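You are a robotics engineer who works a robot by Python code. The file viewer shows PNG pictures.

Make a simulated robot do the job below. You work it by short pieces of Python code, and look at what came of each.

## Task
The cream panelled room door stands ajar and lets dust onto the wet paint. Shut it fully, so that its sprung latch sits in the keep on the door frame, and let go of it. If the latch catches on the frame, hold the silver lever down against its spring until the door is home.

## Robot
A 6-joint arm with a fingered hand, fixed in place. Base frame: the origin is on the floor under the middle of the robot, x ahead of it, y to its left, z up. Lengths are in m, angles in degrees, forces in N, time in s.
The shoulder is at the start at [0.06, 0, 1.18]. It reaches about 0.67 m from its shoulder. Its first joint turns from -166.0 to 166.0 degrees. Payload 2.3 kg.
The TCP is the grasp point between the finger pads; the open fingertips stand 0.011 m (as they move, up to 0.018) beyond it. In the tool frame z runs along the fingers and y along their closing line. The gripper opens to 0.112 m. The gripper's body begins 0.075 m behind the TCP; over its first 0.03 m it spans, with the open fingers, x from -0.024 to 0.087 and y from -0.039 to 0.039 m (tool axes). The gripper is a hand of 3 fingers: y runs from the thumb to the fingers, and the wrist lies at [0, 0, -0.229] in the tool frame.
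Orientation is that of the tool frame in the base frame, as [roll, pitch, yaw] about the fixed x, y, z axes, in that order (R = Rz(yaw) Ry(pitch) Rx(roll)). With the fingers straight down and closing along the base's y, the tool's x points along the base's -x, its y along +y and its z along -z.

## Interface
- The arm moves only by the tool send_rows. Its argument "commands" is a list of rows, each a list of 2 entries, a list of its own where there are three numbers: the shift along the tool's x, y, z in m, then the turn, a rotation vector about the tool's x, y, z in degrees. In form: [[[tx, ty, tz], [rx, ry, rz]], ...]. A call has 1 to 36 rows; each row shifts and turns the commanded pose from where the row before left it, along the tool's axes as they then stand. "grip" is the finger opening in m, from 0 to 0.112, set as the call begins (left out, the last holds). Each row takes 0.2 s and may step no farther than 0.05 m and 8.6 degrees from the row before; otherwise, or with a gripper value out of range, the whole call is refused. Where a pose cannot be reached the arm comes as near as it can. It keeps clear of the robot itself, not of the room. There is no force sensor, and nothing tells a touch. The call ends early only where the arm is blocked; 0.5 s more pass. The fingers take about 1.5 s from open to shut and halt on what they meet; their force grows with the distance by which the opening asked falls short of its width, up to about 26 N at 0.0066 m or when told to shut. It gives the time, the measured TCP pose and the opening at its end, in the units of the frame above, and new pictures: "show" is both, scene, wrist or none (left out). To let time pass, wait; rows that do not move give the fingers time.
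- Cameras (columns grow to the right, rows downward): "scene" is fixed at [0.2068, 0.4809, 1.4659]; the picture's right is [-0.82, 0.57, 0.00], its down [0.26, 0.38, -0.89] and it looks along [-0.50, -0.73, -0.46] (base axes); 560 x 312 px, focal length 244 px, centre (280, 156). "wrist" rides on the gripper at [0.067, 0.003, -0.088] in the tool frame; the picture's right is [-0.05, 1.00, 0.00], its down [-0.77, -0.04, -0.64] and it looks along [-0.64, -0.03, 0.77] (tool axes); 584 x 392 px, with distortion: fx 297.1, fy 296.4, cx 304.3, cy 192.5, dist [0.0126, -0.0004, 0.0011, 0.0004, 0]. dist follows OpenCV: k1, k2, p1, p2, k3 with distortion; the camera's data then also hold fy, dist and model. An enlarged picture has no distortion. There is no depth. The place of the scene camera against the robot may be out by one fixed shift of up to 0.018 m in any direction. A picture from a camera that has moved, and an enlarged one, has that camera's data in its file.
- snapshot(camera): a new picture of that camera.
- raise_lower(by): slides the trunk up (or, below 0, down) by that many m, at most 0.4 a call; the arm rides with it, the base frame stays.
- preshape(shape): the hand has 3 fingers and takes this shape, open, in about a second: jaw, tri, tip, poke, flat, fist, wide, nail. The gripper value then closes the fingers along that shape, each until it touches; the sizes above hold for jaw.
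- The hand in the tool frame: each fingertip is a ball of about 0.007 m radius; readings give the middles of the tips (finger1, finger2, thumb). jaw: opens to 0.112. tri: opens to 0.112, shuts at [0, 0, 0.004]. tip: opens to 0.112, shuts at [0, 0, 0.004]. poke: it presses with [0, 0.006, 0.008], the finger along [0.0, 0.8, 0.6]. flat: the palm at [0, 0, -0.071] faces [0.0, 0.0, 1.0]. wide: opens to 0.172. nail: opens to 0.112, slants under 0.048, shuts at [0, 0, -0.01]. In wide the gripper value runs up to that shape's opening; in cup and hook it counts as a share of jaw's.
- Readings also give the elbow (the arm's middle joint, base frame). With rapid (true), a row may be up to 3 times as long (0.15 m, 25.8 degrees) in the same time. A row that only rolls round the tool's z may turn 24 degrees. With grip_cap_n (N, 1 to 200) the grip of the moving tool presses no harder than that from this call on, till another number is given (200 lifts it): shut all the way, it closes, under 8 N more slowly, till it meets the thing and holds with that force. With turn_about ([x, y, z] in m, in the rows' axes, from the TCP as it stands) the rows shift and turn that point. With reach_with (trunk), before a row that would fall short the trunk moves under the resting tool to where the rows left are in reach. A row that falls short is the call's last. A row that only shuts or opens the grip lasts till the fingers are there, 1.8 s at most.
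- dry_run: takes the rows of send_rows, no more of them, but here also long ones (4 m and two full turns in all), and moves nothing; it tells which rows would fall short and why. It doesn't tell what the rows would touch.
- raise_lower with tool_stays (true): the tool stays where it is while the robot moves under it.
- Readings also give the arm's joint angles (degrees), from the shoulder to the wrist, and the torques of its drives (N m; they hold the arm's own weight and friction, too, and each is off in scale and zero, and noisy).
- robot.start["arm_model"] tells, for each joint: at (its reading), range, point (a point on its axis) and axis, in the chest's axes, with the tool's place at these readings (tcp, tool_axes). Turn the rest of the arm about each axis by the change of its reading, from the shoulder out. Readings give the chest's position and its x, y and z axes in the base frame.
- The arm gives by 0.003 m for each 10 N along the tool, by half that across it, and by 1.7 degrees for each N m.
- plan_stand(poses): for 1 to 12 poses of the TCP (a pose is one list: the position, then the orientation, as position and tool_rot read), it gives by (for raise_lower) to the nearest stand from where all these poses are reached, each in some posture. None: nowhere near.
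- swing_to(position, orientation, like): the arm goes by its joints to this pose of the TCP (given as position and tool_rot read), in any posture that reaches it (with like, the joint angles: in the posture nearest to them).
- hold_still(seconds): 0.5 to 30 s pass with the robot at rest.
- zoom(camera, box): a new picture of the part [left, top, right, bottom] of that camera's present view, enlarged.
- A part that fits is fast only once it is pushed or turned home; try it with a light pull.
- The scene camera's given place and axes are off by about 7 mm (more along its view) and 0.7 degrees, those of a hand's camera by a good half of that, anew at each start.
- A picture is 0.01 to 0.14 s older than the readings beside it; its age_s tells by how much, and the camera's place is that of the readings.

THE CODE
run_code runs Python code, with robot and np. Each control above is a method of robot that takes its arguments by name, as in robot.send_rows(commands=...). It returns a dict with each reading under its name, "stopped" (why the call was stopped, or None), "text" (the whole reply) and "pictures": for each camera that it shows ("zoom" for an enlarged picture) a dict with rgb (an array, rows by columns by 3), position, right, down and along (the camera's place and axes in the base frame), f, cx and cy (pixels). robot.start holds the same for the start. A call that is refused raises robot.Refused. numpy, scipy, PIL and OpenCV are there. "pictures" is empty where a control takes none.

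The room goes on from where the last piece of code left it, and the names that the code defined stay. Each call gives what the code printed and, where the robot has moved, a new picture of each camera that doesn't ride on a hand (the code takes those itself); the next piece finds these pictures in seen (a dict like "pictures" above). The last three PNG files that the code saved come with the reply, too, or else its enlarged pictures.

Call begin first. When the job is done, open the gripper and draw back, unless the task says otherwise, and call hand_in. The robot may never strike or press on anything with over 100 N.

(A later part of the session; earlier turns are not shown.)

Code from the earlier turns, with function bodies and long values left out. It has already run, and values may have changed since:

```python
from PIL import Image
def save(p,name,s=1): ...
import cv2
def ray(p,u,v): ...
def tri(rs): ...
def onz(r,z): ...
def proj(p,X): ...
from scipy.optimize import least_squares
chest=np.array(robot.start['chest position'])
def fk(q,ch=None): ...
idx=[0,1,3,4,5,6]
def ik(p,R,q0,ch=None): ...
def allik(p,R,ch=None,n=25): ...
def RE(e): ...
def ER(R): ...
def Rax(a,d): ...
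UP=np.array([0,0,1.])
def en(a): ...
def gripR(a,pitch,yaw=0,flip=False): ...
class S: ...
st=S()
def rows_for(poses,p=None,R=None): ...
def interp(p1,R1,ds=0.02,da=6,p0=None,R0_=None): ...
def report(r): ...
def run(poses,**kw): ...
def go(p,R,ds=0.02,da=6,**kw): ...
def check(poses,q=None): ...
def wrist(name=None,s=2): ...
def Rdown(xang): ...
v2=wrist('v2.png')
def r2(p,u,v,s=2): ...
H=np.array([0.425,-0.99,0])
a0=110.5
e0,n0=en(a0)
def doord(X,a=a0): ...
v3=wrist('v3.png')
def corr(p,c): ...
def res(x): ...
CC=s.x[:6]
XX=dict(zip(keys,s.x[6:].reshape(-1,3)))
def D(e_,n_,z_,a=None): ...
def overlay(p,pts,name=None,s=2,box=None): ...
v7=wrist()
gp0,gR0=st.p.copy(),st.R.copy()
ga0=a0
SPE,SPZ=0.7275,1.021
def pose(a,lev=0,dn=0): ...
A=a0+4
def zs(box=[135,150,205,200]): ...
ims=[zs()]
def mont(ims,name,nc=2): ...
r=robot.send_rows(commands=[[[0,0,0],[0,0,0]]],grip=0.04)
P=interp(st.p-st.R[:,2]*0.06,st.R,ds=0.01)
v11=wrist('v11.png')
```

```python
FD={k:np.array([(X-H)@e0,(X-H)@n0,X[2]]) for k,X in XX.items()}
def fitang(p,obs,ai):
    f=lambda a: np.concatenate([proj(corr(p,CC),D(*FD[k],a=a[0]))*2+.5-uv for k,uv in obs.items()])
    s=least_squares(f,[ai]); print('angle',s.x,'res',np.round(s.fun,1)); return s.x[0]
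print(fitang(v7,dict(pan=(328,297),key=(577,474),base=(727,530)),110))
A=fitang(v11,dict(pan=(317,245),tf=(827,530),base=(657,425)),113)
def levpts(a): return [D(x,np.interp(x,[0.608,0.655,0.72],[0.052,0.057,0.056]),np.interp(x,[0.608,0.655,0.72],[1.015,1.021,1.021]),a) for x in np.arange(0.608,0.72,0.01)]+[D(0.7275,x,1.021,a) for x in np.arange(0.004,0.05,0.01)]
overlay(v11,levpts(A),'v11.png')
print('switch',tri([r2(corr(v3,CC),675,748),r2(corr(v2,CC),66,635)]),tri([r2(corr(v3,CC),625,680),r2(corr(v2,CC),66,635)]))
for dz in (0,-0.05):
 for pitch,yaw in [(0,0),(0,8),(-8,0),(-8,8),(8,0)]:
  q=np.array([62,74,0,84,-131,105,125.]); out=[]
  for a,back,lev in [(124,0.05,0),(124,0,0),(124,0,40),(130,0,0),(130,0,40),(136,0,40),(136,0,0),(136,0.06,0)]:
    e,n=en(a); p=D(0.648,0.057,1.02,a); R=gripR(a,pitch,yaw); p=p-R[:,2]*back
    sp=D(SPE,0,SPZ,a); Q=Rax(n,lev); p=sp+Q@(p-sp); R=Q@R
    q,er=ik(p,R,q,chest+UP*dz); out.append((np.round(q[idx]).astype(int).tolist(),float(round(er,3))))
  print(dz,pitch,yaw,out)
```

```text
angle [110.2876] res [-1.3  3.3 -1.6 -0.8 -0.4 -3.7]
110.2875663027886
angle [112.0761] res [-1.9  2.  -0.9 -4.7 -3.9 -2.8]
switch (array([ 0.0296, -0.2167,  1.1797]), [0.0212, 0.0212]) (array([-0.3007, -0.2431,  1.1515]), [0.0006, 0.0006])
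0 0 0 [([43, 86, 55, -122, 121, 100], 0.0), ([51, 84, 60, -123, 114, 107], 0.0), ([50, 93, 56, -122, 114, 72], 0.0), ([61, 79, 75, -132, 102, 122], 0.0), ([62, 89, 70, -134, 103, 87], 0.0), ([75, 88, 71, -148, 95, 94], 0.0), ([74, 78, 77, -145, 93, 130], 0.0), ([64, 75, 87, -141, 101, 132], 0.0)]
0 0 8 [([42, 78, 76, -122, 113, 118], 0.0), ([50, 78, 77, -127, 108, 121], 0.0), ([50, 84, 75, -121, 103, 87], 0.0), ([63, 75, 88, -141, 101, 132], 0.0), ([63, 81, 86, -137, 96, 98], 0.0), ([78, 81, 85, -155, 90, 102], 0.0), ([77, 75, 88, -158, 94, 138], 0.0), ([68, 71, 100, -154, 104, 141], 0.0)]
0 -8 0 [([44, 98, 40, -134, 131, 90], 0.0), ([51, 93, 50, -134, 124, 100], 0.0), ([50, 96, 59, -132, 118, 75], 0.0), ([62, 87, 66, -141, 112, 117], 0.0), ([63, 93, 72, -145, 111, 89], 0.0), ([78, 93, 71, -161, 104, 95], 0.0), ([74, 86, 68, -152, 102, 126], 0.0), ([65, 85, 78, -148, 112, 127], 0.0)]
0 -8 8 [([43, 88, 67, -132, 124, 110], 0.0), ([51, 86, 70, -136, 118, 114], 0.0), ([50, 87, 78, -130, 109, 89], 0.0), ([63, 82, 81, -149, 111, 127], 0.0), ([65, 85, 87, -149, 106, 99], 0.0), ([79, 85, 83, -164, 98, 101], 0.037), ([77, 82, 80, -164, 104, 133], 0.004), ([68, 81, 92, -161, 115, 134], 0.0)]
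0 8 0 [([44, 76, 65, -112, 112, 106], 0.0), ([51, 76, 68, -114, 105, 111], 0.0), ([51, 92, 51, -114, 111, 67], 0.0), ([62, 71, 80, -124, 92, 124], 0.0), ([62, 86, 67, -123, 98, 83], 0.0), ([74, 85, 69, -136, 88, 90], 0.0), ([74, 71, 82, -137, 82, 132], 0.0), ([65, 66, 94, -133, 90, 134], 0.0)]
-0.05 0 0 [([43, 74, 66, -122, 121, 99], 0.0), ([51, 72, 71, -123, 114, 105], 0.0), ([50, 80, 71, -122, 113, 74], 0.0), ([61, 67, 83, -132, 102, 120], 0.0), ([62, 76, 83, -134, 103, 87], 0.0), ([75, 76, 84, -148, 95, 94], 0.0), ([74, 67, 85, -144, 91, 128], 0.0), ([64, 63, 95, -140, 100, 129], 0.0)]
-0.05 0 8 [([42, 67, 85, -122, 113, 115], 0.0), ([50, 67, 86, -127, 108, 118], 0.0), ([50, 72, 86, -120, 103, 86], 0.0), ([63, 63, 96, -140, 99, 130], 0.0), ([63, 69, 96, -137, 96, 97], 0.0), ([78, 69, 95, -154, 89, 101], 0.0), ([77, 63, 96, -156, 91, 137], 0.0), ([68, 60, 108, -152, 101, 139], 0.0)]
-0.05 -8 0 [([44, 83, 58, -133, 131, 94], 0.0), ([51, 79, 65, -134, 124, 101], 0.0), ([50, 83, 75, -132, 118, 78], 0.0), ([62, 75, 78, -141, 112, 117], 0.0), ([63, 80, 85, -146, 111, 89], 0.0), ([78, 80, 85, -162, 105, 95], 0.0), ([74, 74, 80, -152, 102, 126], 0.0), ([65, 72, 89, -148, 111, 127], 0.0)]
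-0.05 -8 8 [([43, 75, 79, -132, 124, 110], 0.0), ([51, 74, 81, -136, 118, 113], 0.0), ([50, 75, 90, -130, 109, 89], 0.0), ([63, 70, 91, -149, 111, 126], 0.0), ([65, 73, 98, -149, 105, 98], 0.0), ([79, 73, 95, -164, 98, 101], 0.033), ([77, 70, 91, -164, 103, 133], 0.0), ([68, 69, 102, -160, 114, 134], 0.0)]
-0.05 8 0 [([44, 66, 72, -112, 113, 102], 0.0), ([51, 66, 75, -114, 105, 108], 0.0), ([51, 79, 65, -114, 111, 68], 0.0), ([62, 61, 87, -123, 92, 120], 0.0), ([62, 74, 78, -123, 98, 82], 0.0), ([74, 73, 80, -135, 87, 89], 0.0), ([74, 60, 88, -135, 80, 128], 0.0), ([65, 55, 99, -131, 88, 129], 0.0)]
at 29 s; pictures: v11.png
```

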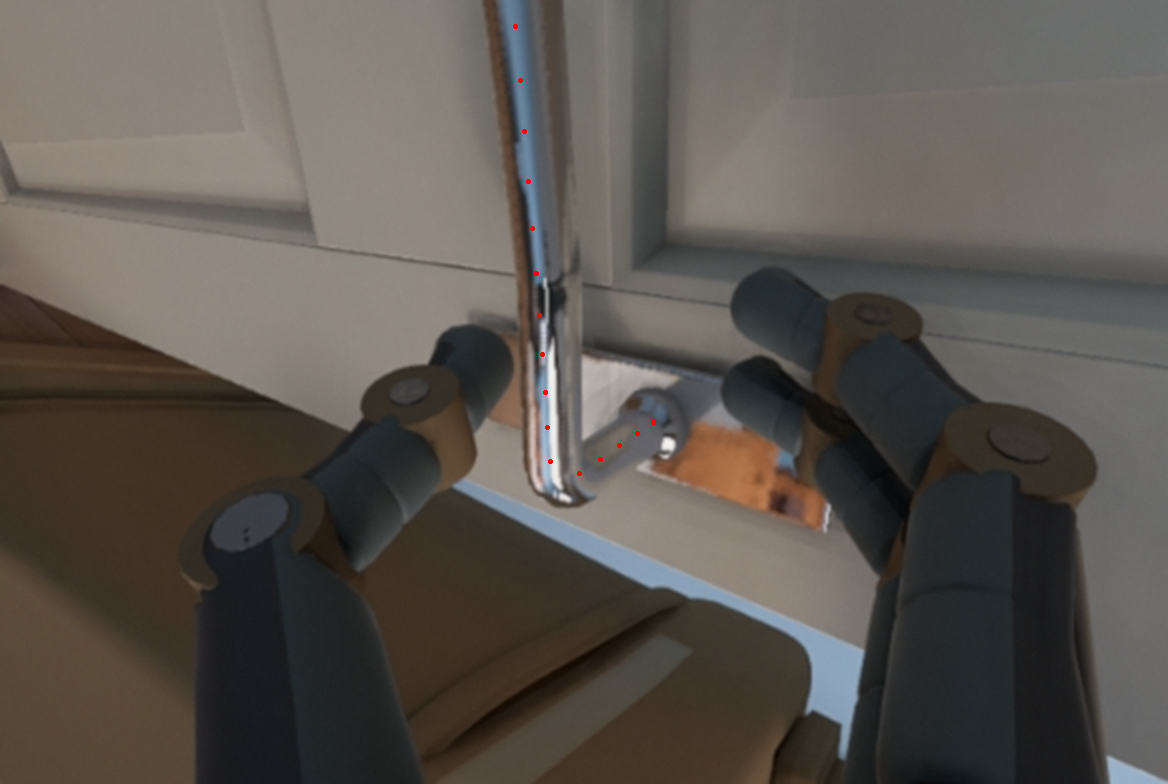

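```python
Rg=gripR(A,35,15); G=D(0.660,0.0575,1.0215,A)
go(G-Rg[:,2]*0.035,Rg,ds=0.01)
go(G-Rg[:,2]*0.006,Rg,ds=0.008)
r=robot.send_rows(commands=[[[0,0,0],[0,0,0]]],grip=0.0,grip_cap_n=16); st.r=r; report(r); print(r['fingertips'])
v12=wrist(); overlay(v12,levpts(A),'v12.png')
zs([110,150,190,205]).resize((1120,624)).save('z.png')
```

```text
t 29.9 pos [ 0.2519 -0.3402  1.0396] err mm [-0.6 -2.2 -1.3] rot err(tool) [-0.2 -0.3 -0.1] open 0.0385 stopped None
   q [32.8, 60.4, 0.0, 65.8, -83.9, 99.6, 108.3] tau [0.02, -7.48, -0.02, -2.17, -0.46, 0.0, 0.09]
t 31.0 pos [ 0.2349 -0.3539  1.0248] err mm [ 0.9 -0.3 -0. ] rot err(tool) [-0.1 -0.2 -0. ] open 0.0385 stopped None
   q [35.9, 61.2, 0.0, 68.9, -83.7, 93.9, 112.6] tau [0.09, -8.09, 0.03, -1.82, -0.39, 0.04, 0.09]
t 32.9 pos [ 0.2343 -0.3545  1.0251] err mm [ 0.3 -0.9  0.3] rot err(tool) [-0.3 -0.  -0.1] open 0.0099 stopped None
   q [35.9, 61.2, 0.0, 68.6, -83.8, 94.0, 112.4] tau [0.25, -7.56, -0.02, -2.12, -0.41, 0.06, 0.06]
[[0.0104, 0.0117, 0.0041], [-0.0103, 0.0146, 0.0043], [-0.0004, -0.0098, 0.0025]]
at 33 s; pictures: scene, v12.png, z.png
```

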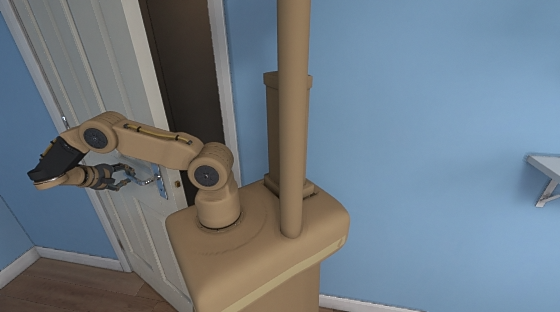

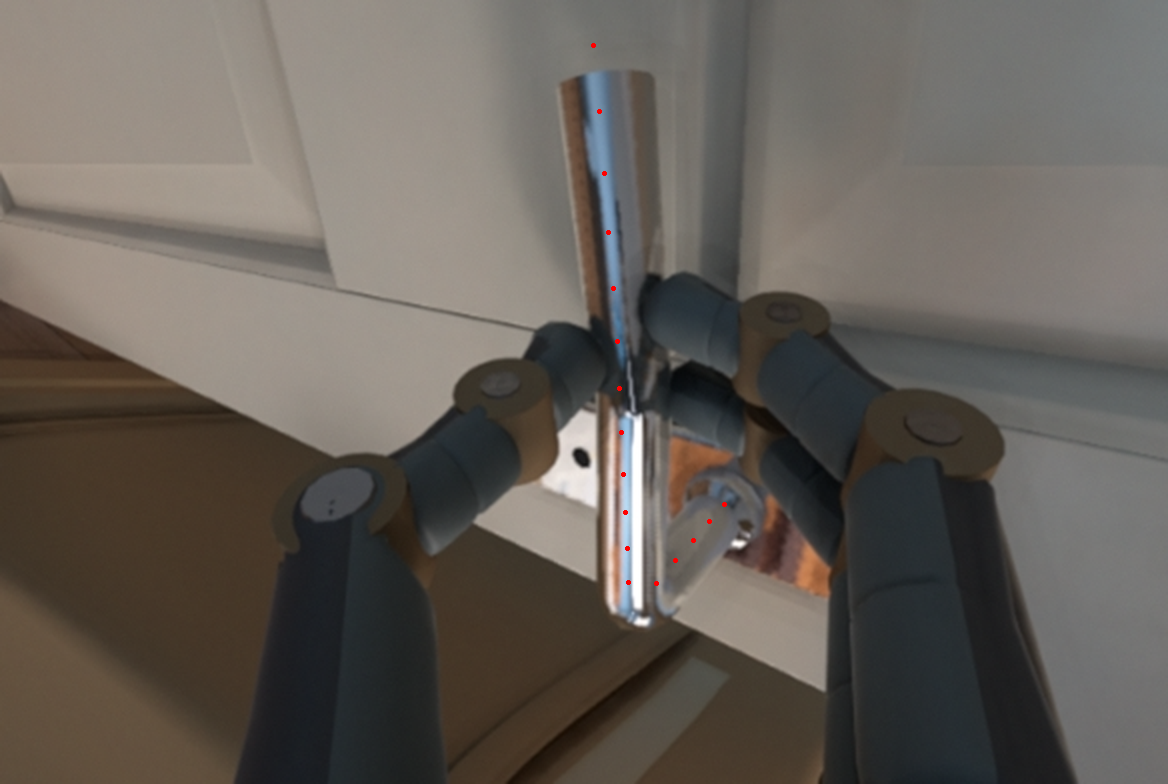

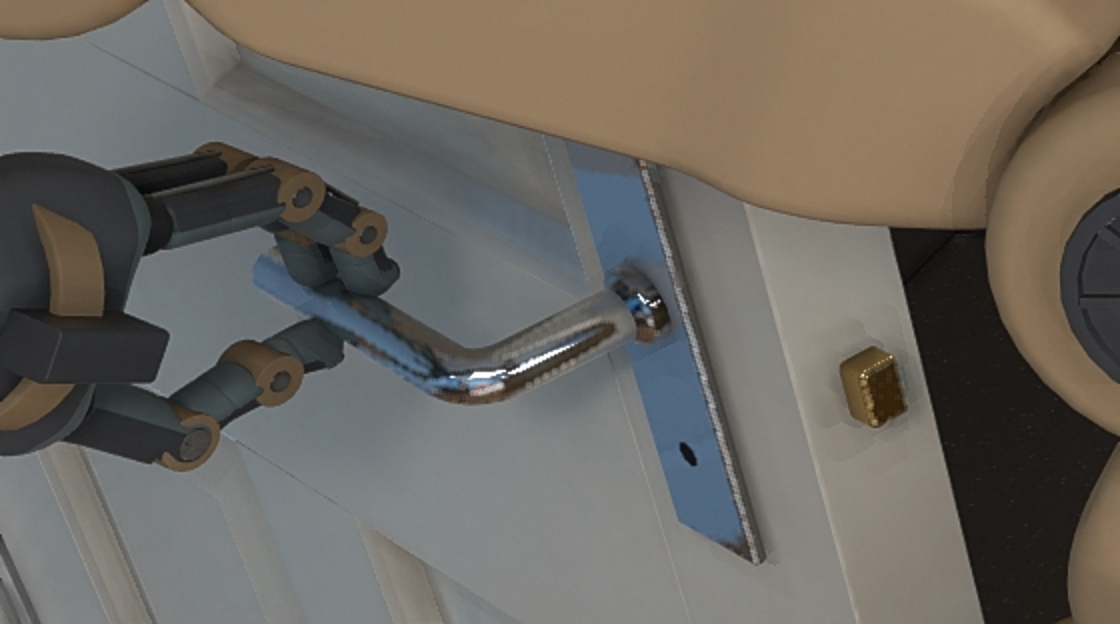

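```python
gp0,gR0=st.p.copy(),st.R.copy(); ga0=A
def ease(a,b,n): return [a+(b-a)*(0.5-0.5*np.cos(np.pi*k/n)) for k in range(1,n+1)]
P=[pose(x) for x in ease(A,126,32)]
check(P); run(P); print(st.r['fingertips'])
v13=wrist(); overlay(v13,levpts(126),'v13.png')
```

```text
ik worst 0.0 end [  62.   43.    0.  111. -112.   57.  143.] min [  36.   43.    0.   70. -112.   57.  114.] max [ 62.  60.   0. 111. -84.  93. 143.] maxstep 2.4
t 39.6 pos [ 0.0859 -0.4195  1.0256] err mm [-0.6 -1.3  0.8] rot err(tool) [ 0.2 -0.2  0.3] open 0.0091 stopped None
   q [62.4, 42.9, 0.0, 110.0, -110.7, 56.7, 142.2] tau [0.12, -5.9, -0.04, -1.83, -0.46, -0.1, 0.08]
[[0.0104, 0.0117, 0.0041], [-0.0099, 0.0139, 0.0051], [-0.0003, -0.0091, 0.003]]
at 40 s; pictures: scene, v13.png
```

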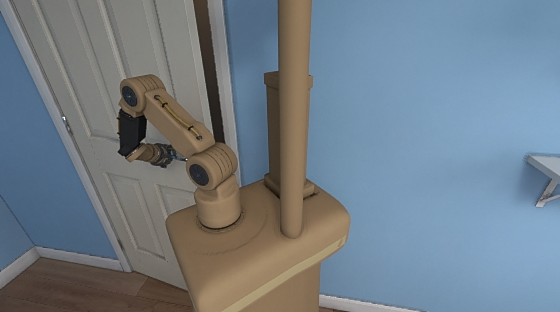

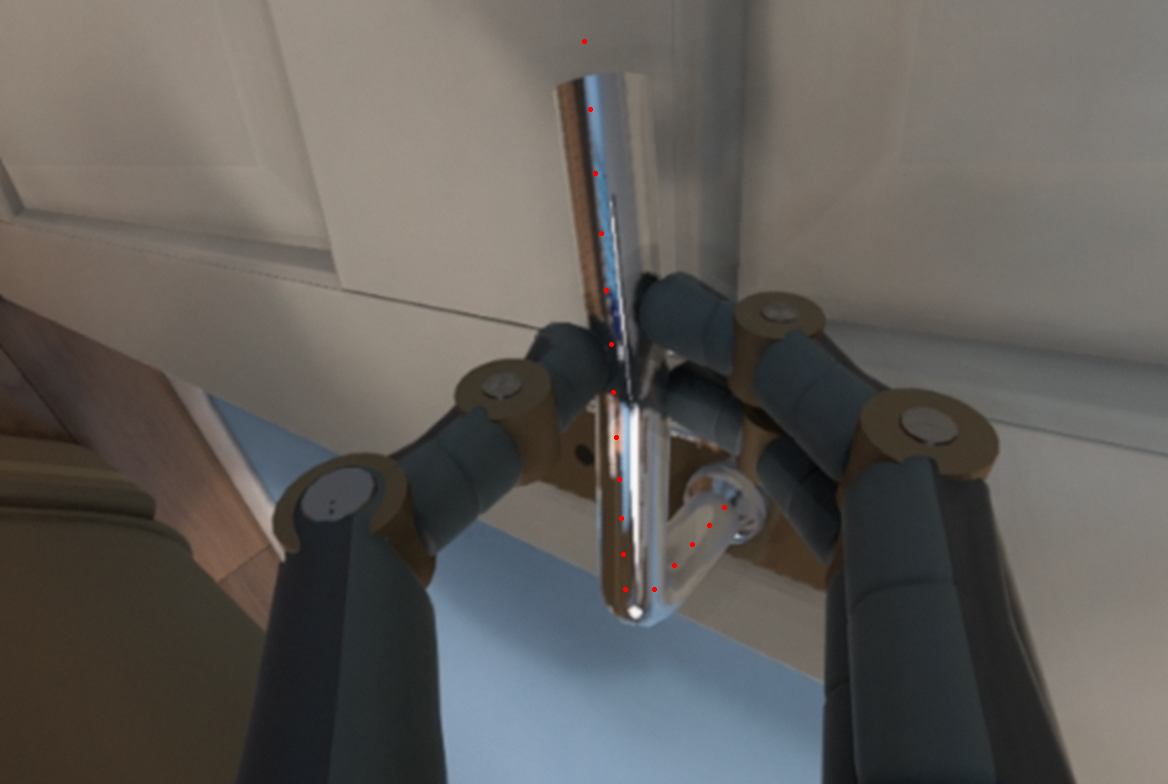

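```python
r=robot.send_rows(commands=[[[0,0,0],[0,0,0]]],grip=0.04); st.r=r; report(r)
A=126
P=interp(st.p-st.R[:,2]*0.055,st.R,ds=0.012); check(P); run(P)
v14=wrist(); overlay(v14,levpts(A),'v14.png')
Rg=gripR(A,0,0); G=D(0.650,0.057,1.020,A)
P=interp(G-Rg[:,2]*0.05,Rg,ds=0.012,da=4); check(P); print(robot.dry_run(commands=rows_for(P))['text'])
```

```text
t 41.1 pos [ 0.0861 -0.4206  1.0253] err mm [-0.4 -2.4  0.5] rot err(tool) [ 0.3 -0.3  0.3] open 0.0394 stopped None
   q [62.4, 43.1, 0.0, 109.7, -110.6, 56.6, 142.0] tau [0.17, -6.59, -0.02, -1.75, -0.24, 0.26, 0.07]
ik worst 0.0 end [  54.   34.    0.  117. -104.   61.  139.] min [  54.   34.    0.  113. -110.   58.  139.] max [  61.   41.    0.  117. -104.   61.  143.] maxstep 1.8
t 42.5 pos [ 0.1126 -0.3824  1.057 ] err mm [-0.7 -1.3  1.7] rot err(tool) [ 0.2 -0.3  0.3] open 0.0397 stopped None
   q [54.1, 33.9, 0.0, 116.6, -102.8, 61.3, 137.5] tau [0.46, -5.19, 0.03, -2.07, -0.17, 0.25, 0.02]
ik worst 0.0 end [  46.   82.    0.   66. -122.  115.  110.] min [  46.   38.    0.   66. -122.   67.  110.] max [  52.   82.    0.  114. -105.  115.  138.] maxstep 8.2
every row is in reach
fingertips at the last pose, as now bent (base frame): [[0.132, -0.413, 1.046], [0.12, -0.398, 1.047], [0.127, -0.404, 0.993]]
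at 43 s; pictures: scene, v14.png
```

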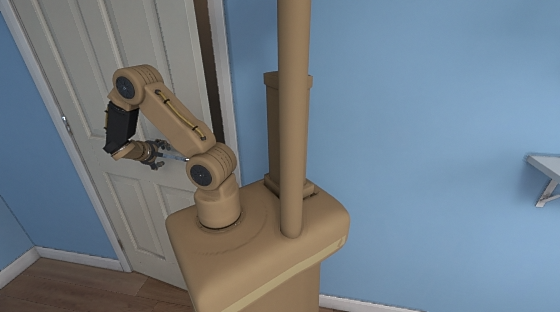

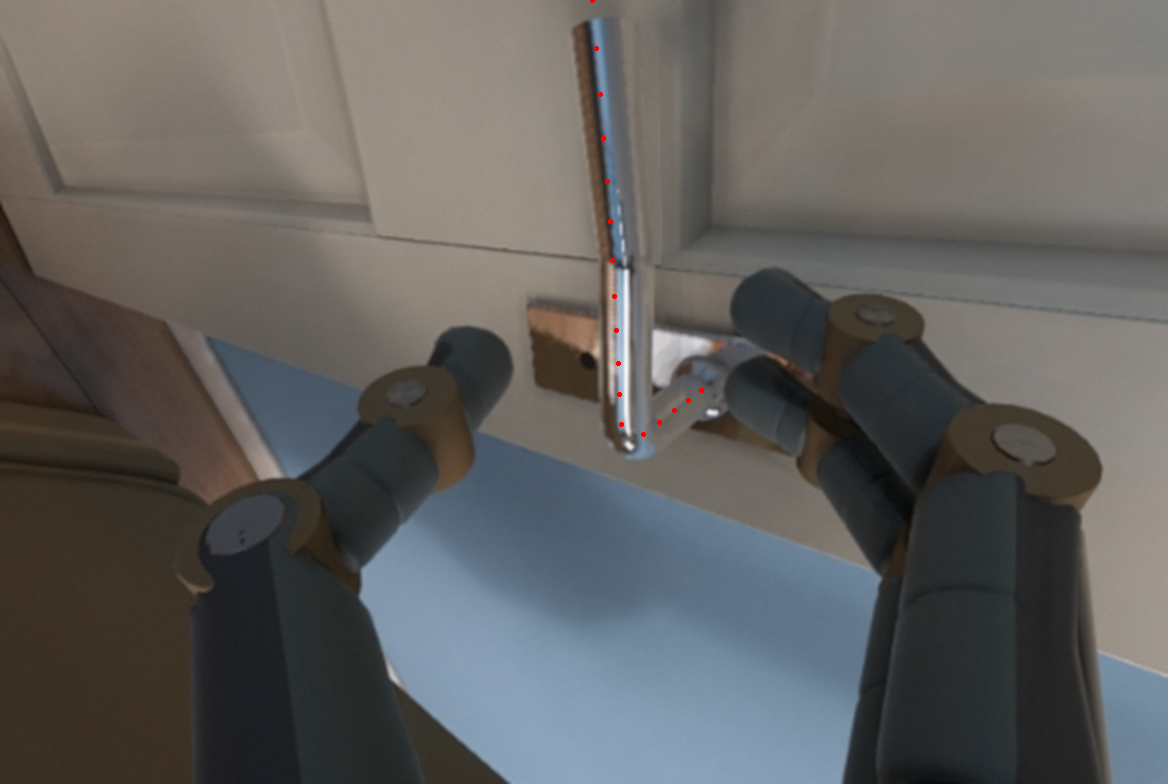

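```python
run(P)
v15=wrist(); overlay(v15,levpts(A),'v15.png')
fitang(v14,dict(pan=(378,236),key=(588,360),bh=(528,305),bf=(536,387)),126)
zs([110,120,250,200]).resize((1120,624)).save('z.png')
```

```text
t 45.0 pos [ 0.1306 -0.4035  1.0197] err mm [ 1.1 -2.3 -0.3] rot err(tool) [-0.1 -0.1 -0.1] open 0.0399 stopped None
   q [46.4, 82.8, 0.0, 63.6, -122.1, 115.9, 108.0] tau [0.4, -8.1, 0.02, -1.72, -0.3, 0.12, 0.08]
angle [126.2873] res [ 0.6  1.4 -0.1  0.1 -0.3 -0.6  0.8  1.7]
at 45 s; pictures: scene, v15.png, z.png
```

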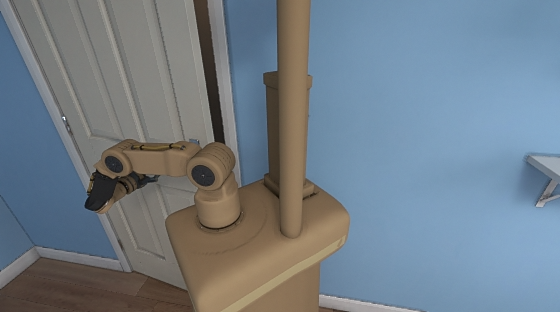

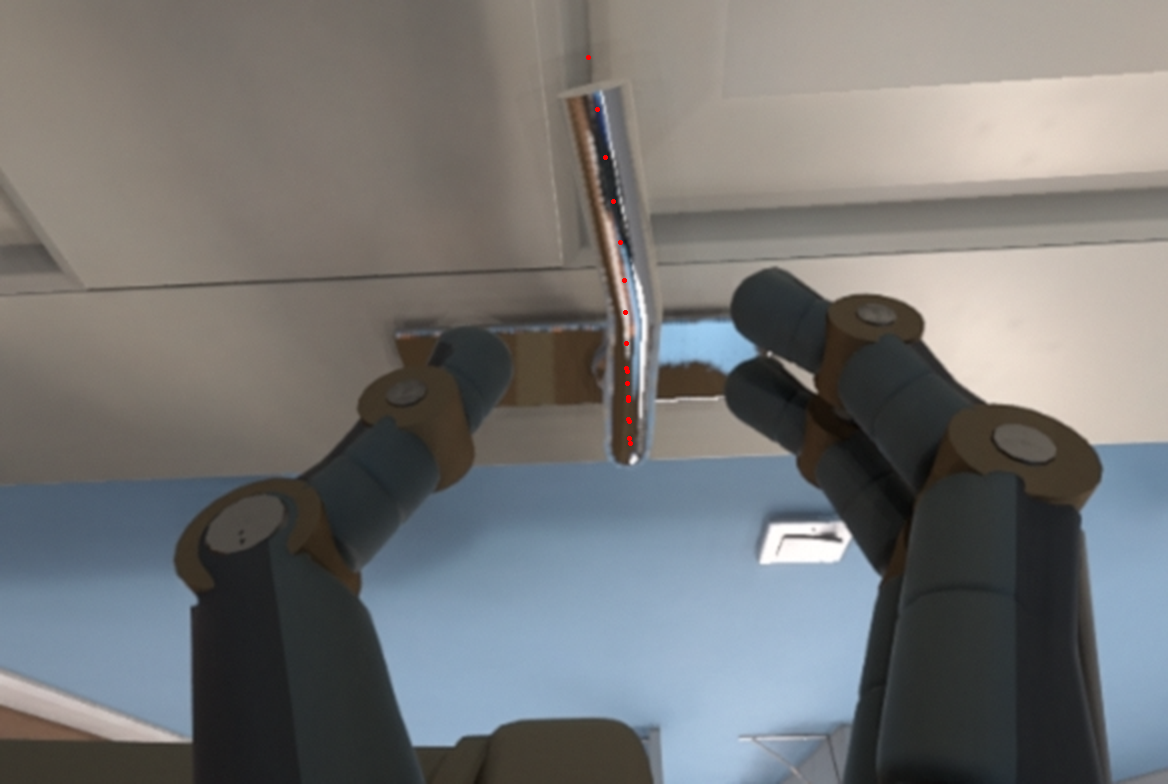

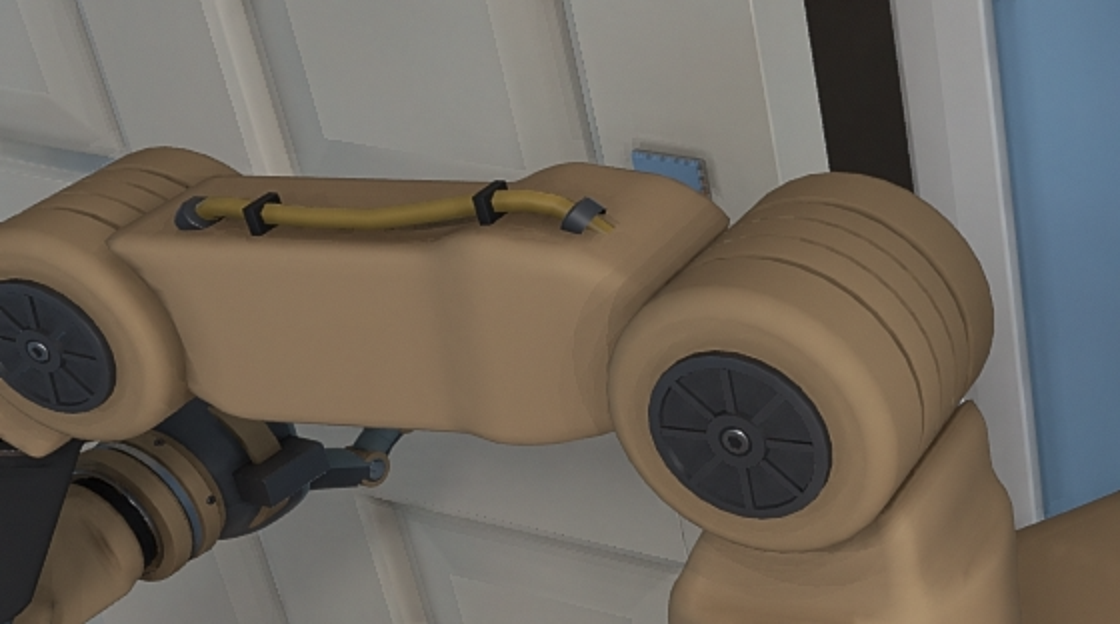

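```python
A=126.3
Rg=gripR(A,0,0); G=D(0.654,0.057,1.0215,A)
go(G-Rg[:,2]*0.0045,Rg,ds=0.008)
v16=wrist(); overlay(v16,levpts(A),'v16.png')
r=robot.send_rows(commands=[[[0,0,0],[0,0,0]]],grip=0.0,grip_cap_n=22); st.r=r; report(r); print(r['fingertips'])
v17=wrist(); overlay(v17,levpts(A),'v17.png')
```

```text
t 46.7 pos [ 0.0884 -0.4284  1.0228] err mm [ 1.  -1.9  1.3] rot err(tool) [ 0.  -0.4 -0.1] open 0.0399 stopped None
   q [54.0, 80.4, 0.0, 69.0, -125.2, 109.6, 114.0] tau [-0.06, -8.05, 0.04, -1.47, -0.35, 0.19, 0.09]
t 48.4 pos [ 0.0876 -0.4273  1.0239] err mm [ 0.2 -0.8  2.4] rot err(tool) [-0.  -0.3  0. ] open 0.0137 stopped None
   q [54.0, 80.3, 0.0, 69.0, -125.2, 109.6, 113.9] tau [0.08, -7.17, 0.09, -1.23, -0.12, 0.15, 0.06]
[[0.0098, 0.0111, 0.0042], [-0.0109, 0.0149, 0.0036], [-0.0002, -0.0156, 0.0029]]
at 48 s; pictures: scene, v16.png, v17.png
```

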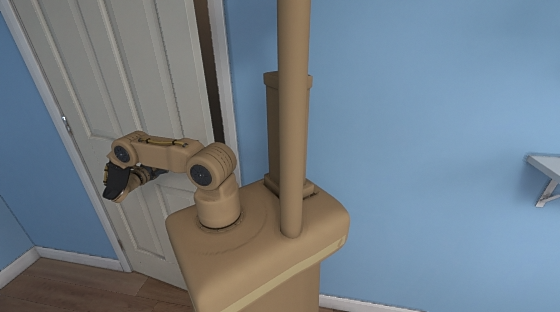

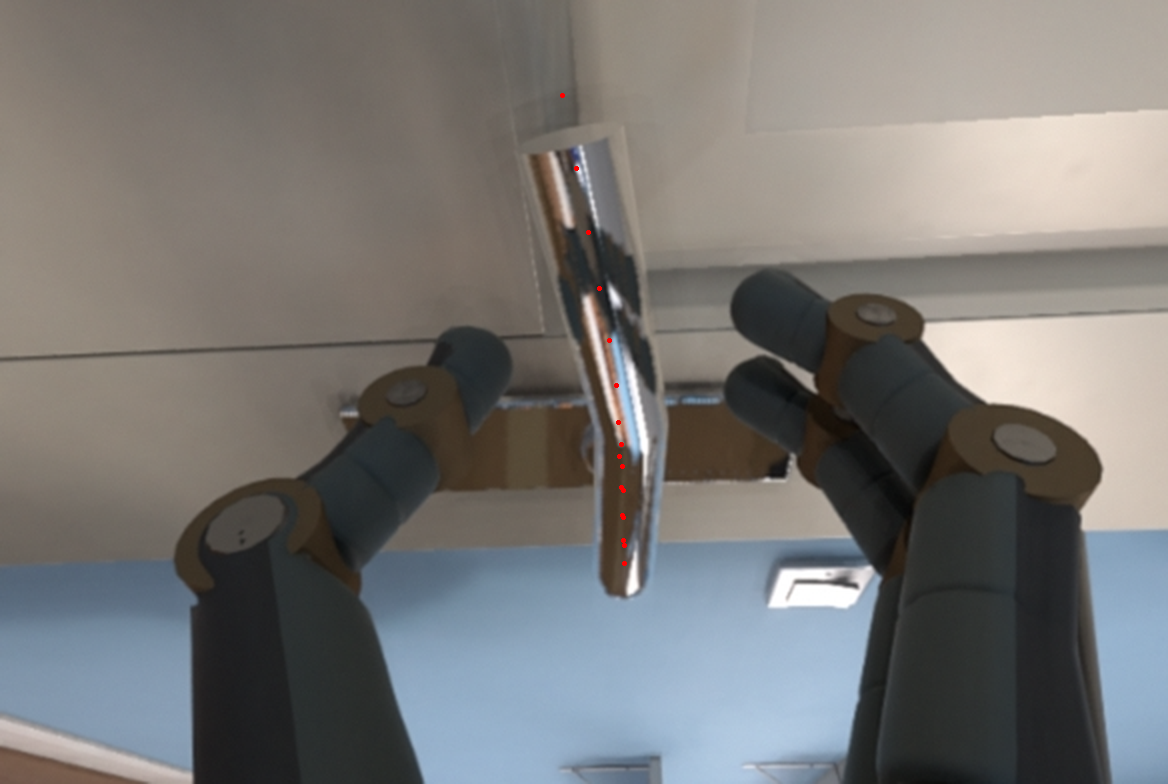

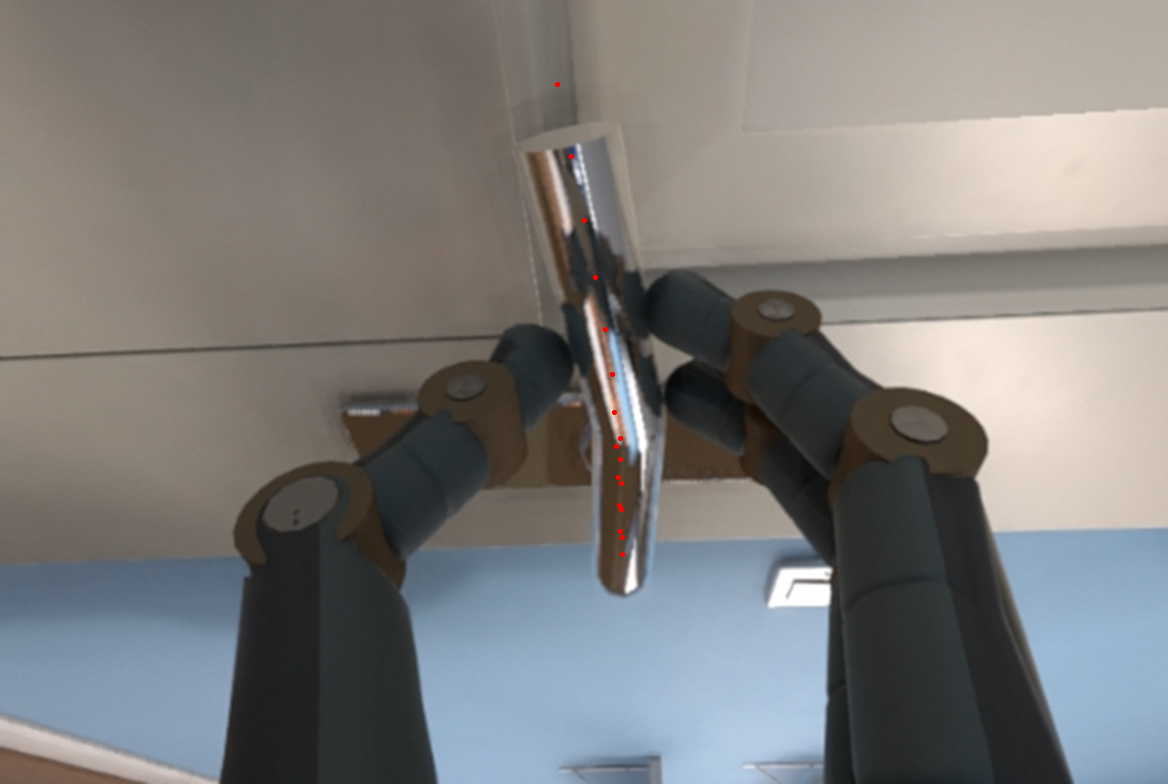

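```python
gp0,gR0=st.p.copy(),st.R.copy(); ga0=A
def errs(a):
    e,n=en(a); d=(np.array(st.r['position'])-st.p)*1000; print('   a',round(a,2),'err e,n,z',np.round([d@e,d@n,d[2]],1),st.r['fingertips'])
P=[pose(x) for x in ease(A,130.5,14)]
check(P); run(P); errs(130.5)
v18=wrist('v18.png')
zs([170,60,260,150]).resize((1120,624)).save('z.png')
```

```text
ik worst 0.0 end [  62.   77.    0.   79. -133.  102.  124.] min [  54.   77.    0.   71. -133.  102.  116.] max [  62.   80.    0.   79. -125.  109.  124.] maxstep 1.0
t 52.0 pos [ 0.048  -0.4548  1.0218] err mm [ 1.  -2.   0.3] rot err(tool) [ 0.2  0.1 -0.3] open 0.0131 stopped None
   q [62.1, 77.2, 0.0, 77.9, -133.3, 102.1, 123.5] tau [0.55, -7.25, -0.01, -0.89, 0.17, 0.51, 0.15]
   a 130.5 err e,n,z [-2.2 -0.6  0.3] [[0.0097, 0.0102, 0.0045], [-0.0099, 0.0129, 0.0041], [-0.0004, -0.0133, 0.0018]]
at 52 s; pictures: scene, v18.png, z.png
```

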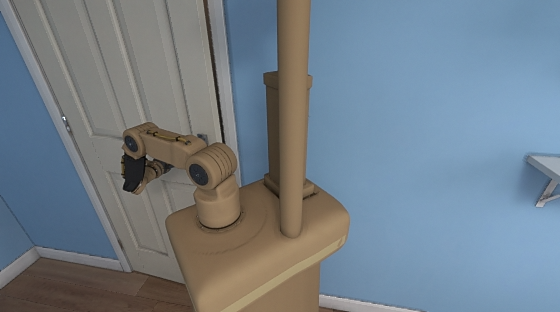

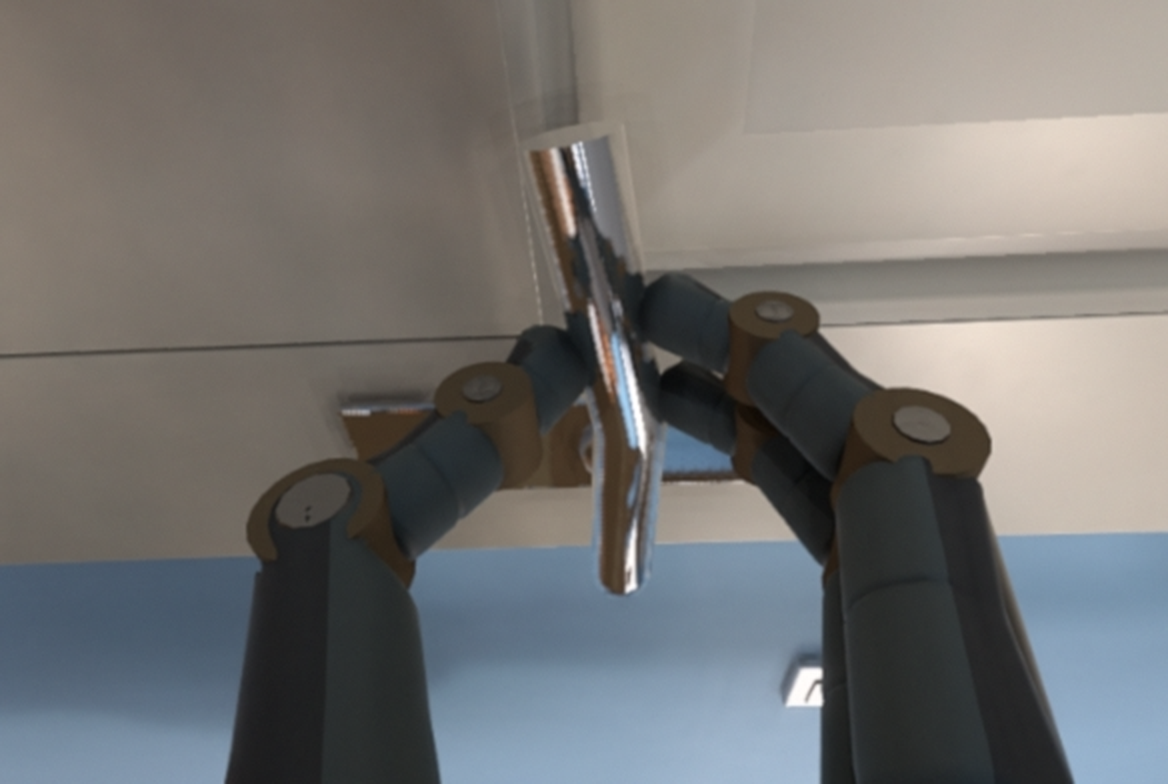

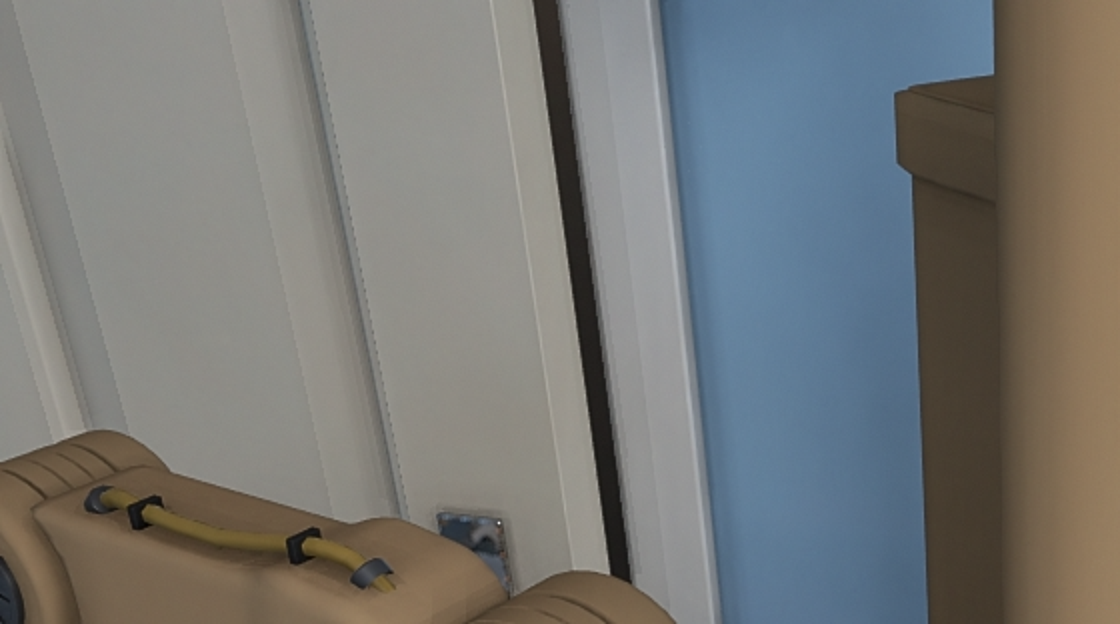

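```python
BOX=[170,60,240,100]
def zp(): return robot.zoom(camera='scene',box=BOX)['pictures']['zoom']
def gray(p): return cv2.GaussianBlur(p['rgb'].astype(np.float32).mean(2),(0,0),1.0)
zr=zp(); g0=gray(zr)
def shift(p):
    g=gray(p); t=g0[20:290,90:230]; m=cv2.matchTemplate(g[20:290,40:400],t,cv2.TM_CCOEFF_NORMED)[0]
    i=int(m.argmax()); d=0.5*(m[i-1]-m[i+1])/(m[i-1]-2*m[i]+m[i+1]); return round(float(i+d-50),2),round(float(m[i]),3)
log=[];ims=[Image.fromarray(zr['rgb'])];last=0;step0=None
a=130.5
for k in range(12):
    run([pose(a+0.2),pose(a+0.4)]); a+=0.4; errs(a)
    z=zp(); s,c=shift(z); print('   shift',s,c,'d',round(s-last,2)); ims.append(Image.fromarray(z['rgb']))
    d=s-last; last=s; log.append((a,s))
    if step0 is None: step0=d
    elif d<0.55*step0: break
mont([ims[0],ims[len(ims)//2],ims[-2],ims[-1]],'m.png'); v19=wrist('v19.png')
```

```text
t 52.8 pos [ 0.0442 -0.4572  1.0222] err mm [ 0.9 -1.8  0.7] rot err(tool) [ 0.1 -0.4 -0.2] open 0.0131 stopped None
   q [62.8, 77.2, 0.0, 77.7, -133.7, 101.7, 123.6] tau [1.16, -6.9, -0.06, -0.55, 0.46, 0.55, 0.18]
   a 130.9 err e,n,z [-2.  -0.5  0.7] [[0.0097, 0.0102, 0.0045], [-0.0099, 0.0129, 0.0041], [-0.0004, -0.0133, 0.0018]]
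   shift 4.88 0.995 d 4.88
t 53.5 pos [ 0.0398 -0.4604  1.0215] err mm [ 0.2 -2.3 -0. ] rot err(tool) [ 0.  -0.3 -0.4] open 0.0131 stopped None
   q [63.7, 77.2, 0.0, 78.1, -134.7, 101.1, 124.3] tau [0.63, -6.65, 0.18, -0.65, 0.51, 0.41, 0.13]
   a 131.3 err e,n,z [-1.9 -1.4 -0. ] [[0.0097, 0.0102, 0.0045], [-0.0099, 0.0129, 0.0041], [-0.0004, -0.0133, 0.0018]]
   shift 12.2 0.993 d 7.32
t 54.2 pos [ 0.0361 -0.4639  1.0223] err mm [ 0.2 -3.1  0.8] rot err(tool) [ 0.2 -0.1 -0.2] open 0.0131 stopped None
   q [64.7, 76.7, 0.0, 79.1, -135.8, 100.2, 125.7] tau [1.2, -6.31, -0.04, -0.23, 0.77, 0.58, 0.16]
   a 131.7 err e,n,z [-2.5 -1.9  0.8] [[0.0097, 0.0102, 0.0045], [-0.0099, 0.0129, 0.0041], [-0.0004, -0.0133, 0.0018]]
   shift 18.51 0.988 d 6.31
t 54.9 pos [ 0.0329 -0.4663  1.0227] err mm [ 0.7 -2.8  1.2] rot err(tool) [-0.3 -0.1 -0.2] open 0.0131 stopped None
   q [65.5, 76.9, 0.0, 79.2, -137.1, 100.1, 126.0] tau [1.52, -6.84, -0.12, -0.74, 0.65, 0.63, 0.12]
   a 132.1 err e,n,z [-2.6 -1.3  1.2] [[0.0097, 0.0102, 0.0045], [-0.0099, 0.0129, 0.0041], [-0.0004, -0.0133, 0.0018]]
   shift 24.9 0.988 d 6.39
t 55.7 pos [ 0.029  -0.4686  1.022 ] err mm [ 0.5 -2.3  0.5] rot err(tool) [-0.1  0.1 -0.4] open 0.013 stopped None
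   q [66.2, 76.9, 0.0, 79.2, -137.9, 99.4, 126.3] tau [0.87, -6.47, 0.01, -1.41, 0.24, 0.4, 0.1]
   a 132.5 err e,n,z [-2.  -1.2  0.5] [[0.0097, 0.0102, 0.0045], [-0.0099, 0.0129, 0.0041], [-0.0004, -0.0133, 0.0018]]
   shift 30.56 0.981 d 5.66
t 56.5 pos [ 0.0259 -0.4711  1.0223] err mm [ 1.  -2.   0.8] rot err(tool) [-0.1 -0.2 -0.4] open 0.013 stopped None
   q [67.0, 77.0, 0.0, 79.0, -138.4, 99.0, 126.4] tau [1.35, -6.88, -0.13, -0.54, 0.5, 0.47, 0.16]
   a 132.9 err e,n,z [-2.2 -0.6  0.8] [[0.0097, 0.0102, 0.0045], [-0.0099, 0.0129, 0.0041], [-0.0004, -0.0133, 0.0018]]
   shift 35.64 0.98 d 5.08
t 57.2 pos [ 0.0223 -0.4737  1.0222] err mm [ 1.1 -1.8  0.7] rot err(tool) [ 0.1  0.1 -0.2] open 0.013 stopped None
   q [67.9, 76.6, 0.0, 79.9, -139.5, 98.2, 127.6] tau [2.02, -6.88, -0.01, -0.45, 0.72, 0.67, 0.19]
   a 133.3 err e,n,z [-2.1 -0.5  0.7] [[0.0097, 0.0102, 0.0045], [-0.0099, 0.0129, 0.0041], [-0.0004, -0.0133, 0.0018]]
   shift 41.34 0.977 d 5.7
t 57.9 pos [ 0.0182 -0.4753  1.0222] err mm [ 0.6 -0.6  0.7] rot err(tool) [ 0.1 -0.3 -0.2] open 0.013 stopped None
   q [68.6, 76.7, 0.0, 79.6, -140.0, 97.7, 127.8] tau [2.78, -6.77, 0.03, -0.57, 0.9, 0.87, 0.19]
   a 133.7 err e,n,z [-0.8 -0.   0.7] [[0.0097, 0.0102, 0.0045], [-0.0099, 0.0129, 0.0041], [-0.0004, -0.0133, 0.0018]]
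   shift 45.99 0.978 d 4.65
t 58.5 pos [ 0.0178 -0.4757  1.0222] err mm [3.8 1.8 0.7] rot err(tool) [-0.1  0.  -0.5] open 0.0131 stopped None
   q [69.0, 76.5, 0.0, 80.3, -141.0, 97.4, 128.3] tau [4.31, -6.98, 0.11, -1.78, 0.61, 0.84, 0.11]
   a 134.1 err e,n,z [-1.3  4.   0.7] [[0.0097, 0.0102, 0.0045], [-0.0099, 0.0129, 0.0041], [-0.0004, -0.0133, 0.0018]]
   shift 45.99 0.978 d 0.0
at 59 s; pictures: scene, m.png, v19.png
```

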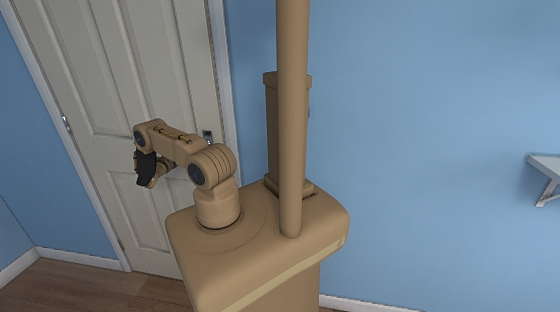

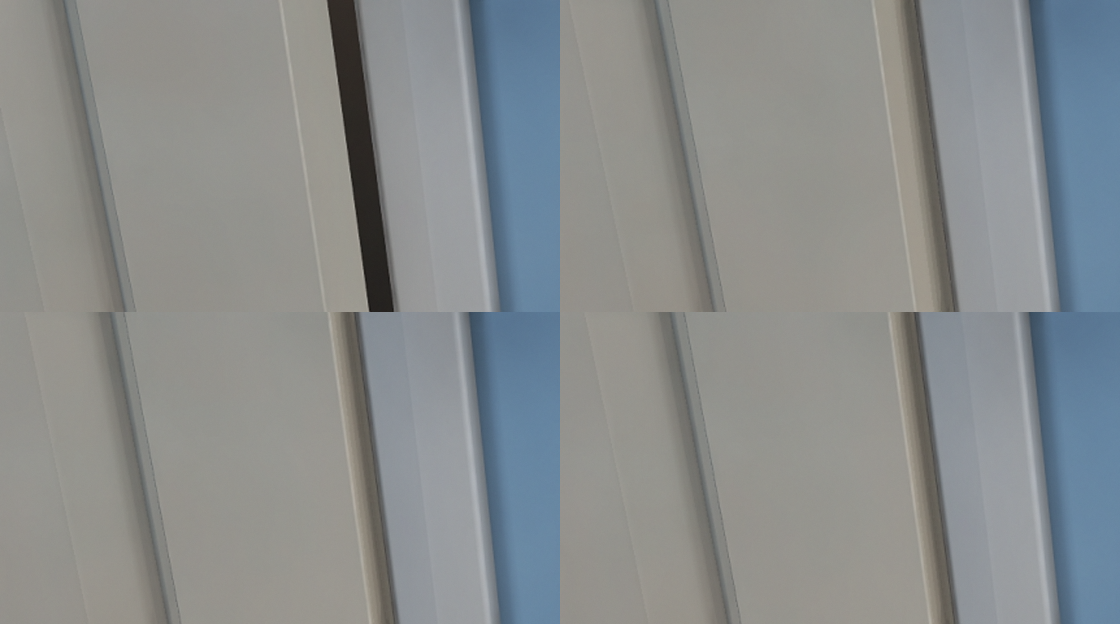

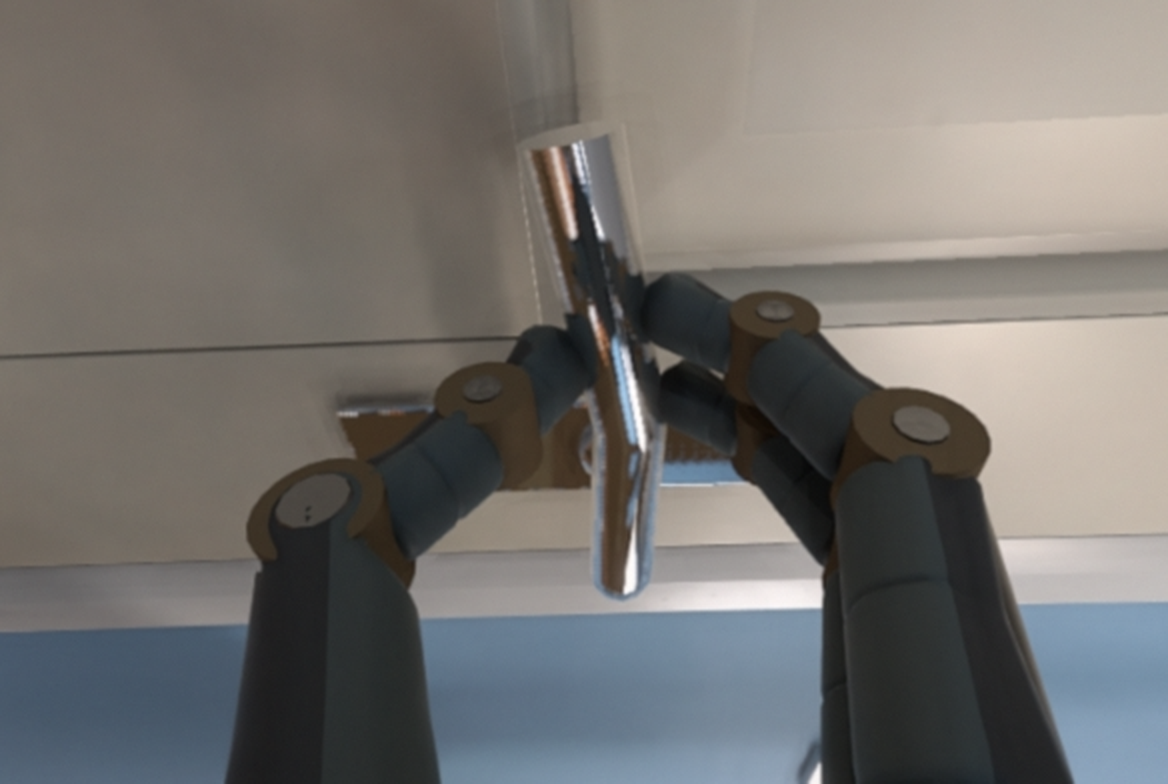

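```python
run([pose(x) for x in (133.8,133.4,133.1,133.0)]); errs(133); print(shift(zp()))
A=133.0
check([pose(A,l) for l in range(0,50,3)])
ims=[Image.fromarray(wrist()['rgb'])]
lev=0
for L in (6,12,18):
    run([pose(A,l) for l in np.linspace(lev,L,4)[1:]]); lev=L; errs(A); print('   lev',L,shift(zp())); ims.append(Image.fromarray(wrist()['rgb']))
    if st.r['opening']<0.008: break
mont(ims,'m.png')
```

```text
t 59.6 pos [ 0.0244 -0.4719  1.0219] err mm [ 0.4 -2.1  0.4] rot err(tool) [ 0.1  0.2 -0.4] open 0.013 stopped None
   q [67.3, 76.6, 0.0, 80.0, -139.1, 98.5, 127.5] tau [0.94, -5.32, 0.01, -0.68, 0.88, 0.51, 0.14]
   a 133 err e,n,z [-1.9 -1.1  0.4] [[0.0097, 0.0102, 0.0045], [-0.0099, 0.0129, 0.0041], [-0.0004, -0.0133, 0.0018]]
(38.04, 0.98)
ik worst 0.0 end [  69.   87.    0.   78. -142.  102.   86.] min [  67.   76.    0.   77. -142.   99.   86.] max [  69.   87.    0.   82. -139.  102.  128.] maxstep 2.9
t 60.7 pos [ 0.0237 -0.4713  1.0148] err mm [-0.  -1.8  1. ] rot err(tool) [-0.1  0.  -0.1] open 0.0123 stopped None
   q [67.3, 78.4, 0.0, 78.2, -139.0, 98.7, 121.7] tau [0.67, -5.51, -0.11, -0.88, 0.6, 0.28, 0.13]
   a 133.0 err e,n,z [-1.3 -1.2  1. ] [[0.0099, 0.0103, 0.0043], [-0.0099, 0.0129, 0.0041], [-0.0002, -0.0122, 0.0017]]
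   lev 6 (37.67, 0.98)
t 61.8 pos [ 0.0237 -0.471   1.0075] err mm [ 0.8 -2.3  1.3] rot err(tool) [-0.   0.  -0.2] open 0.0122 stopped None
   q [67.3, 80.2, 0.0, 76.9, -139.2, 99.0, 115.8] tau [1.53, -6.3, 0.0, -0.13, 0.93, 0.7, 0.19]
   a 133.0 err e,n,z [-2.2 -1.   1.3] [[0.0099, 0.0103, 0.0043], [-0.0099, 0.0129, 0.0041], [-0.0002, -0.0122, 0.0017]]
   lev 12 (37.63, 0.98)
t 62.6 pos [ 0.023  -0.4686  1.0006] err mm [ 1.4 -1.4  1.8] rot err(tool) [-0.1 -0.1 -0.1] open 0.012 stopped None
   q [67.3, 81.6, 0.0, 75.9, -139.2, 99.2, 110.2] tau [1.29, -5.05, -0.1, 0.12, 1.13, 0.77, 0.13]
   a 133.0 err e,n,z [-2.   0.1  1.8] [[0.0099, 0.0103, 0.0043], [-0.0099, 0.0129, 0.0041], [-0.0002, -0.0122, 0.0017]]
   lev 18 (37.21, 0.981)
at 63 s; pictures: scene, m.png
```

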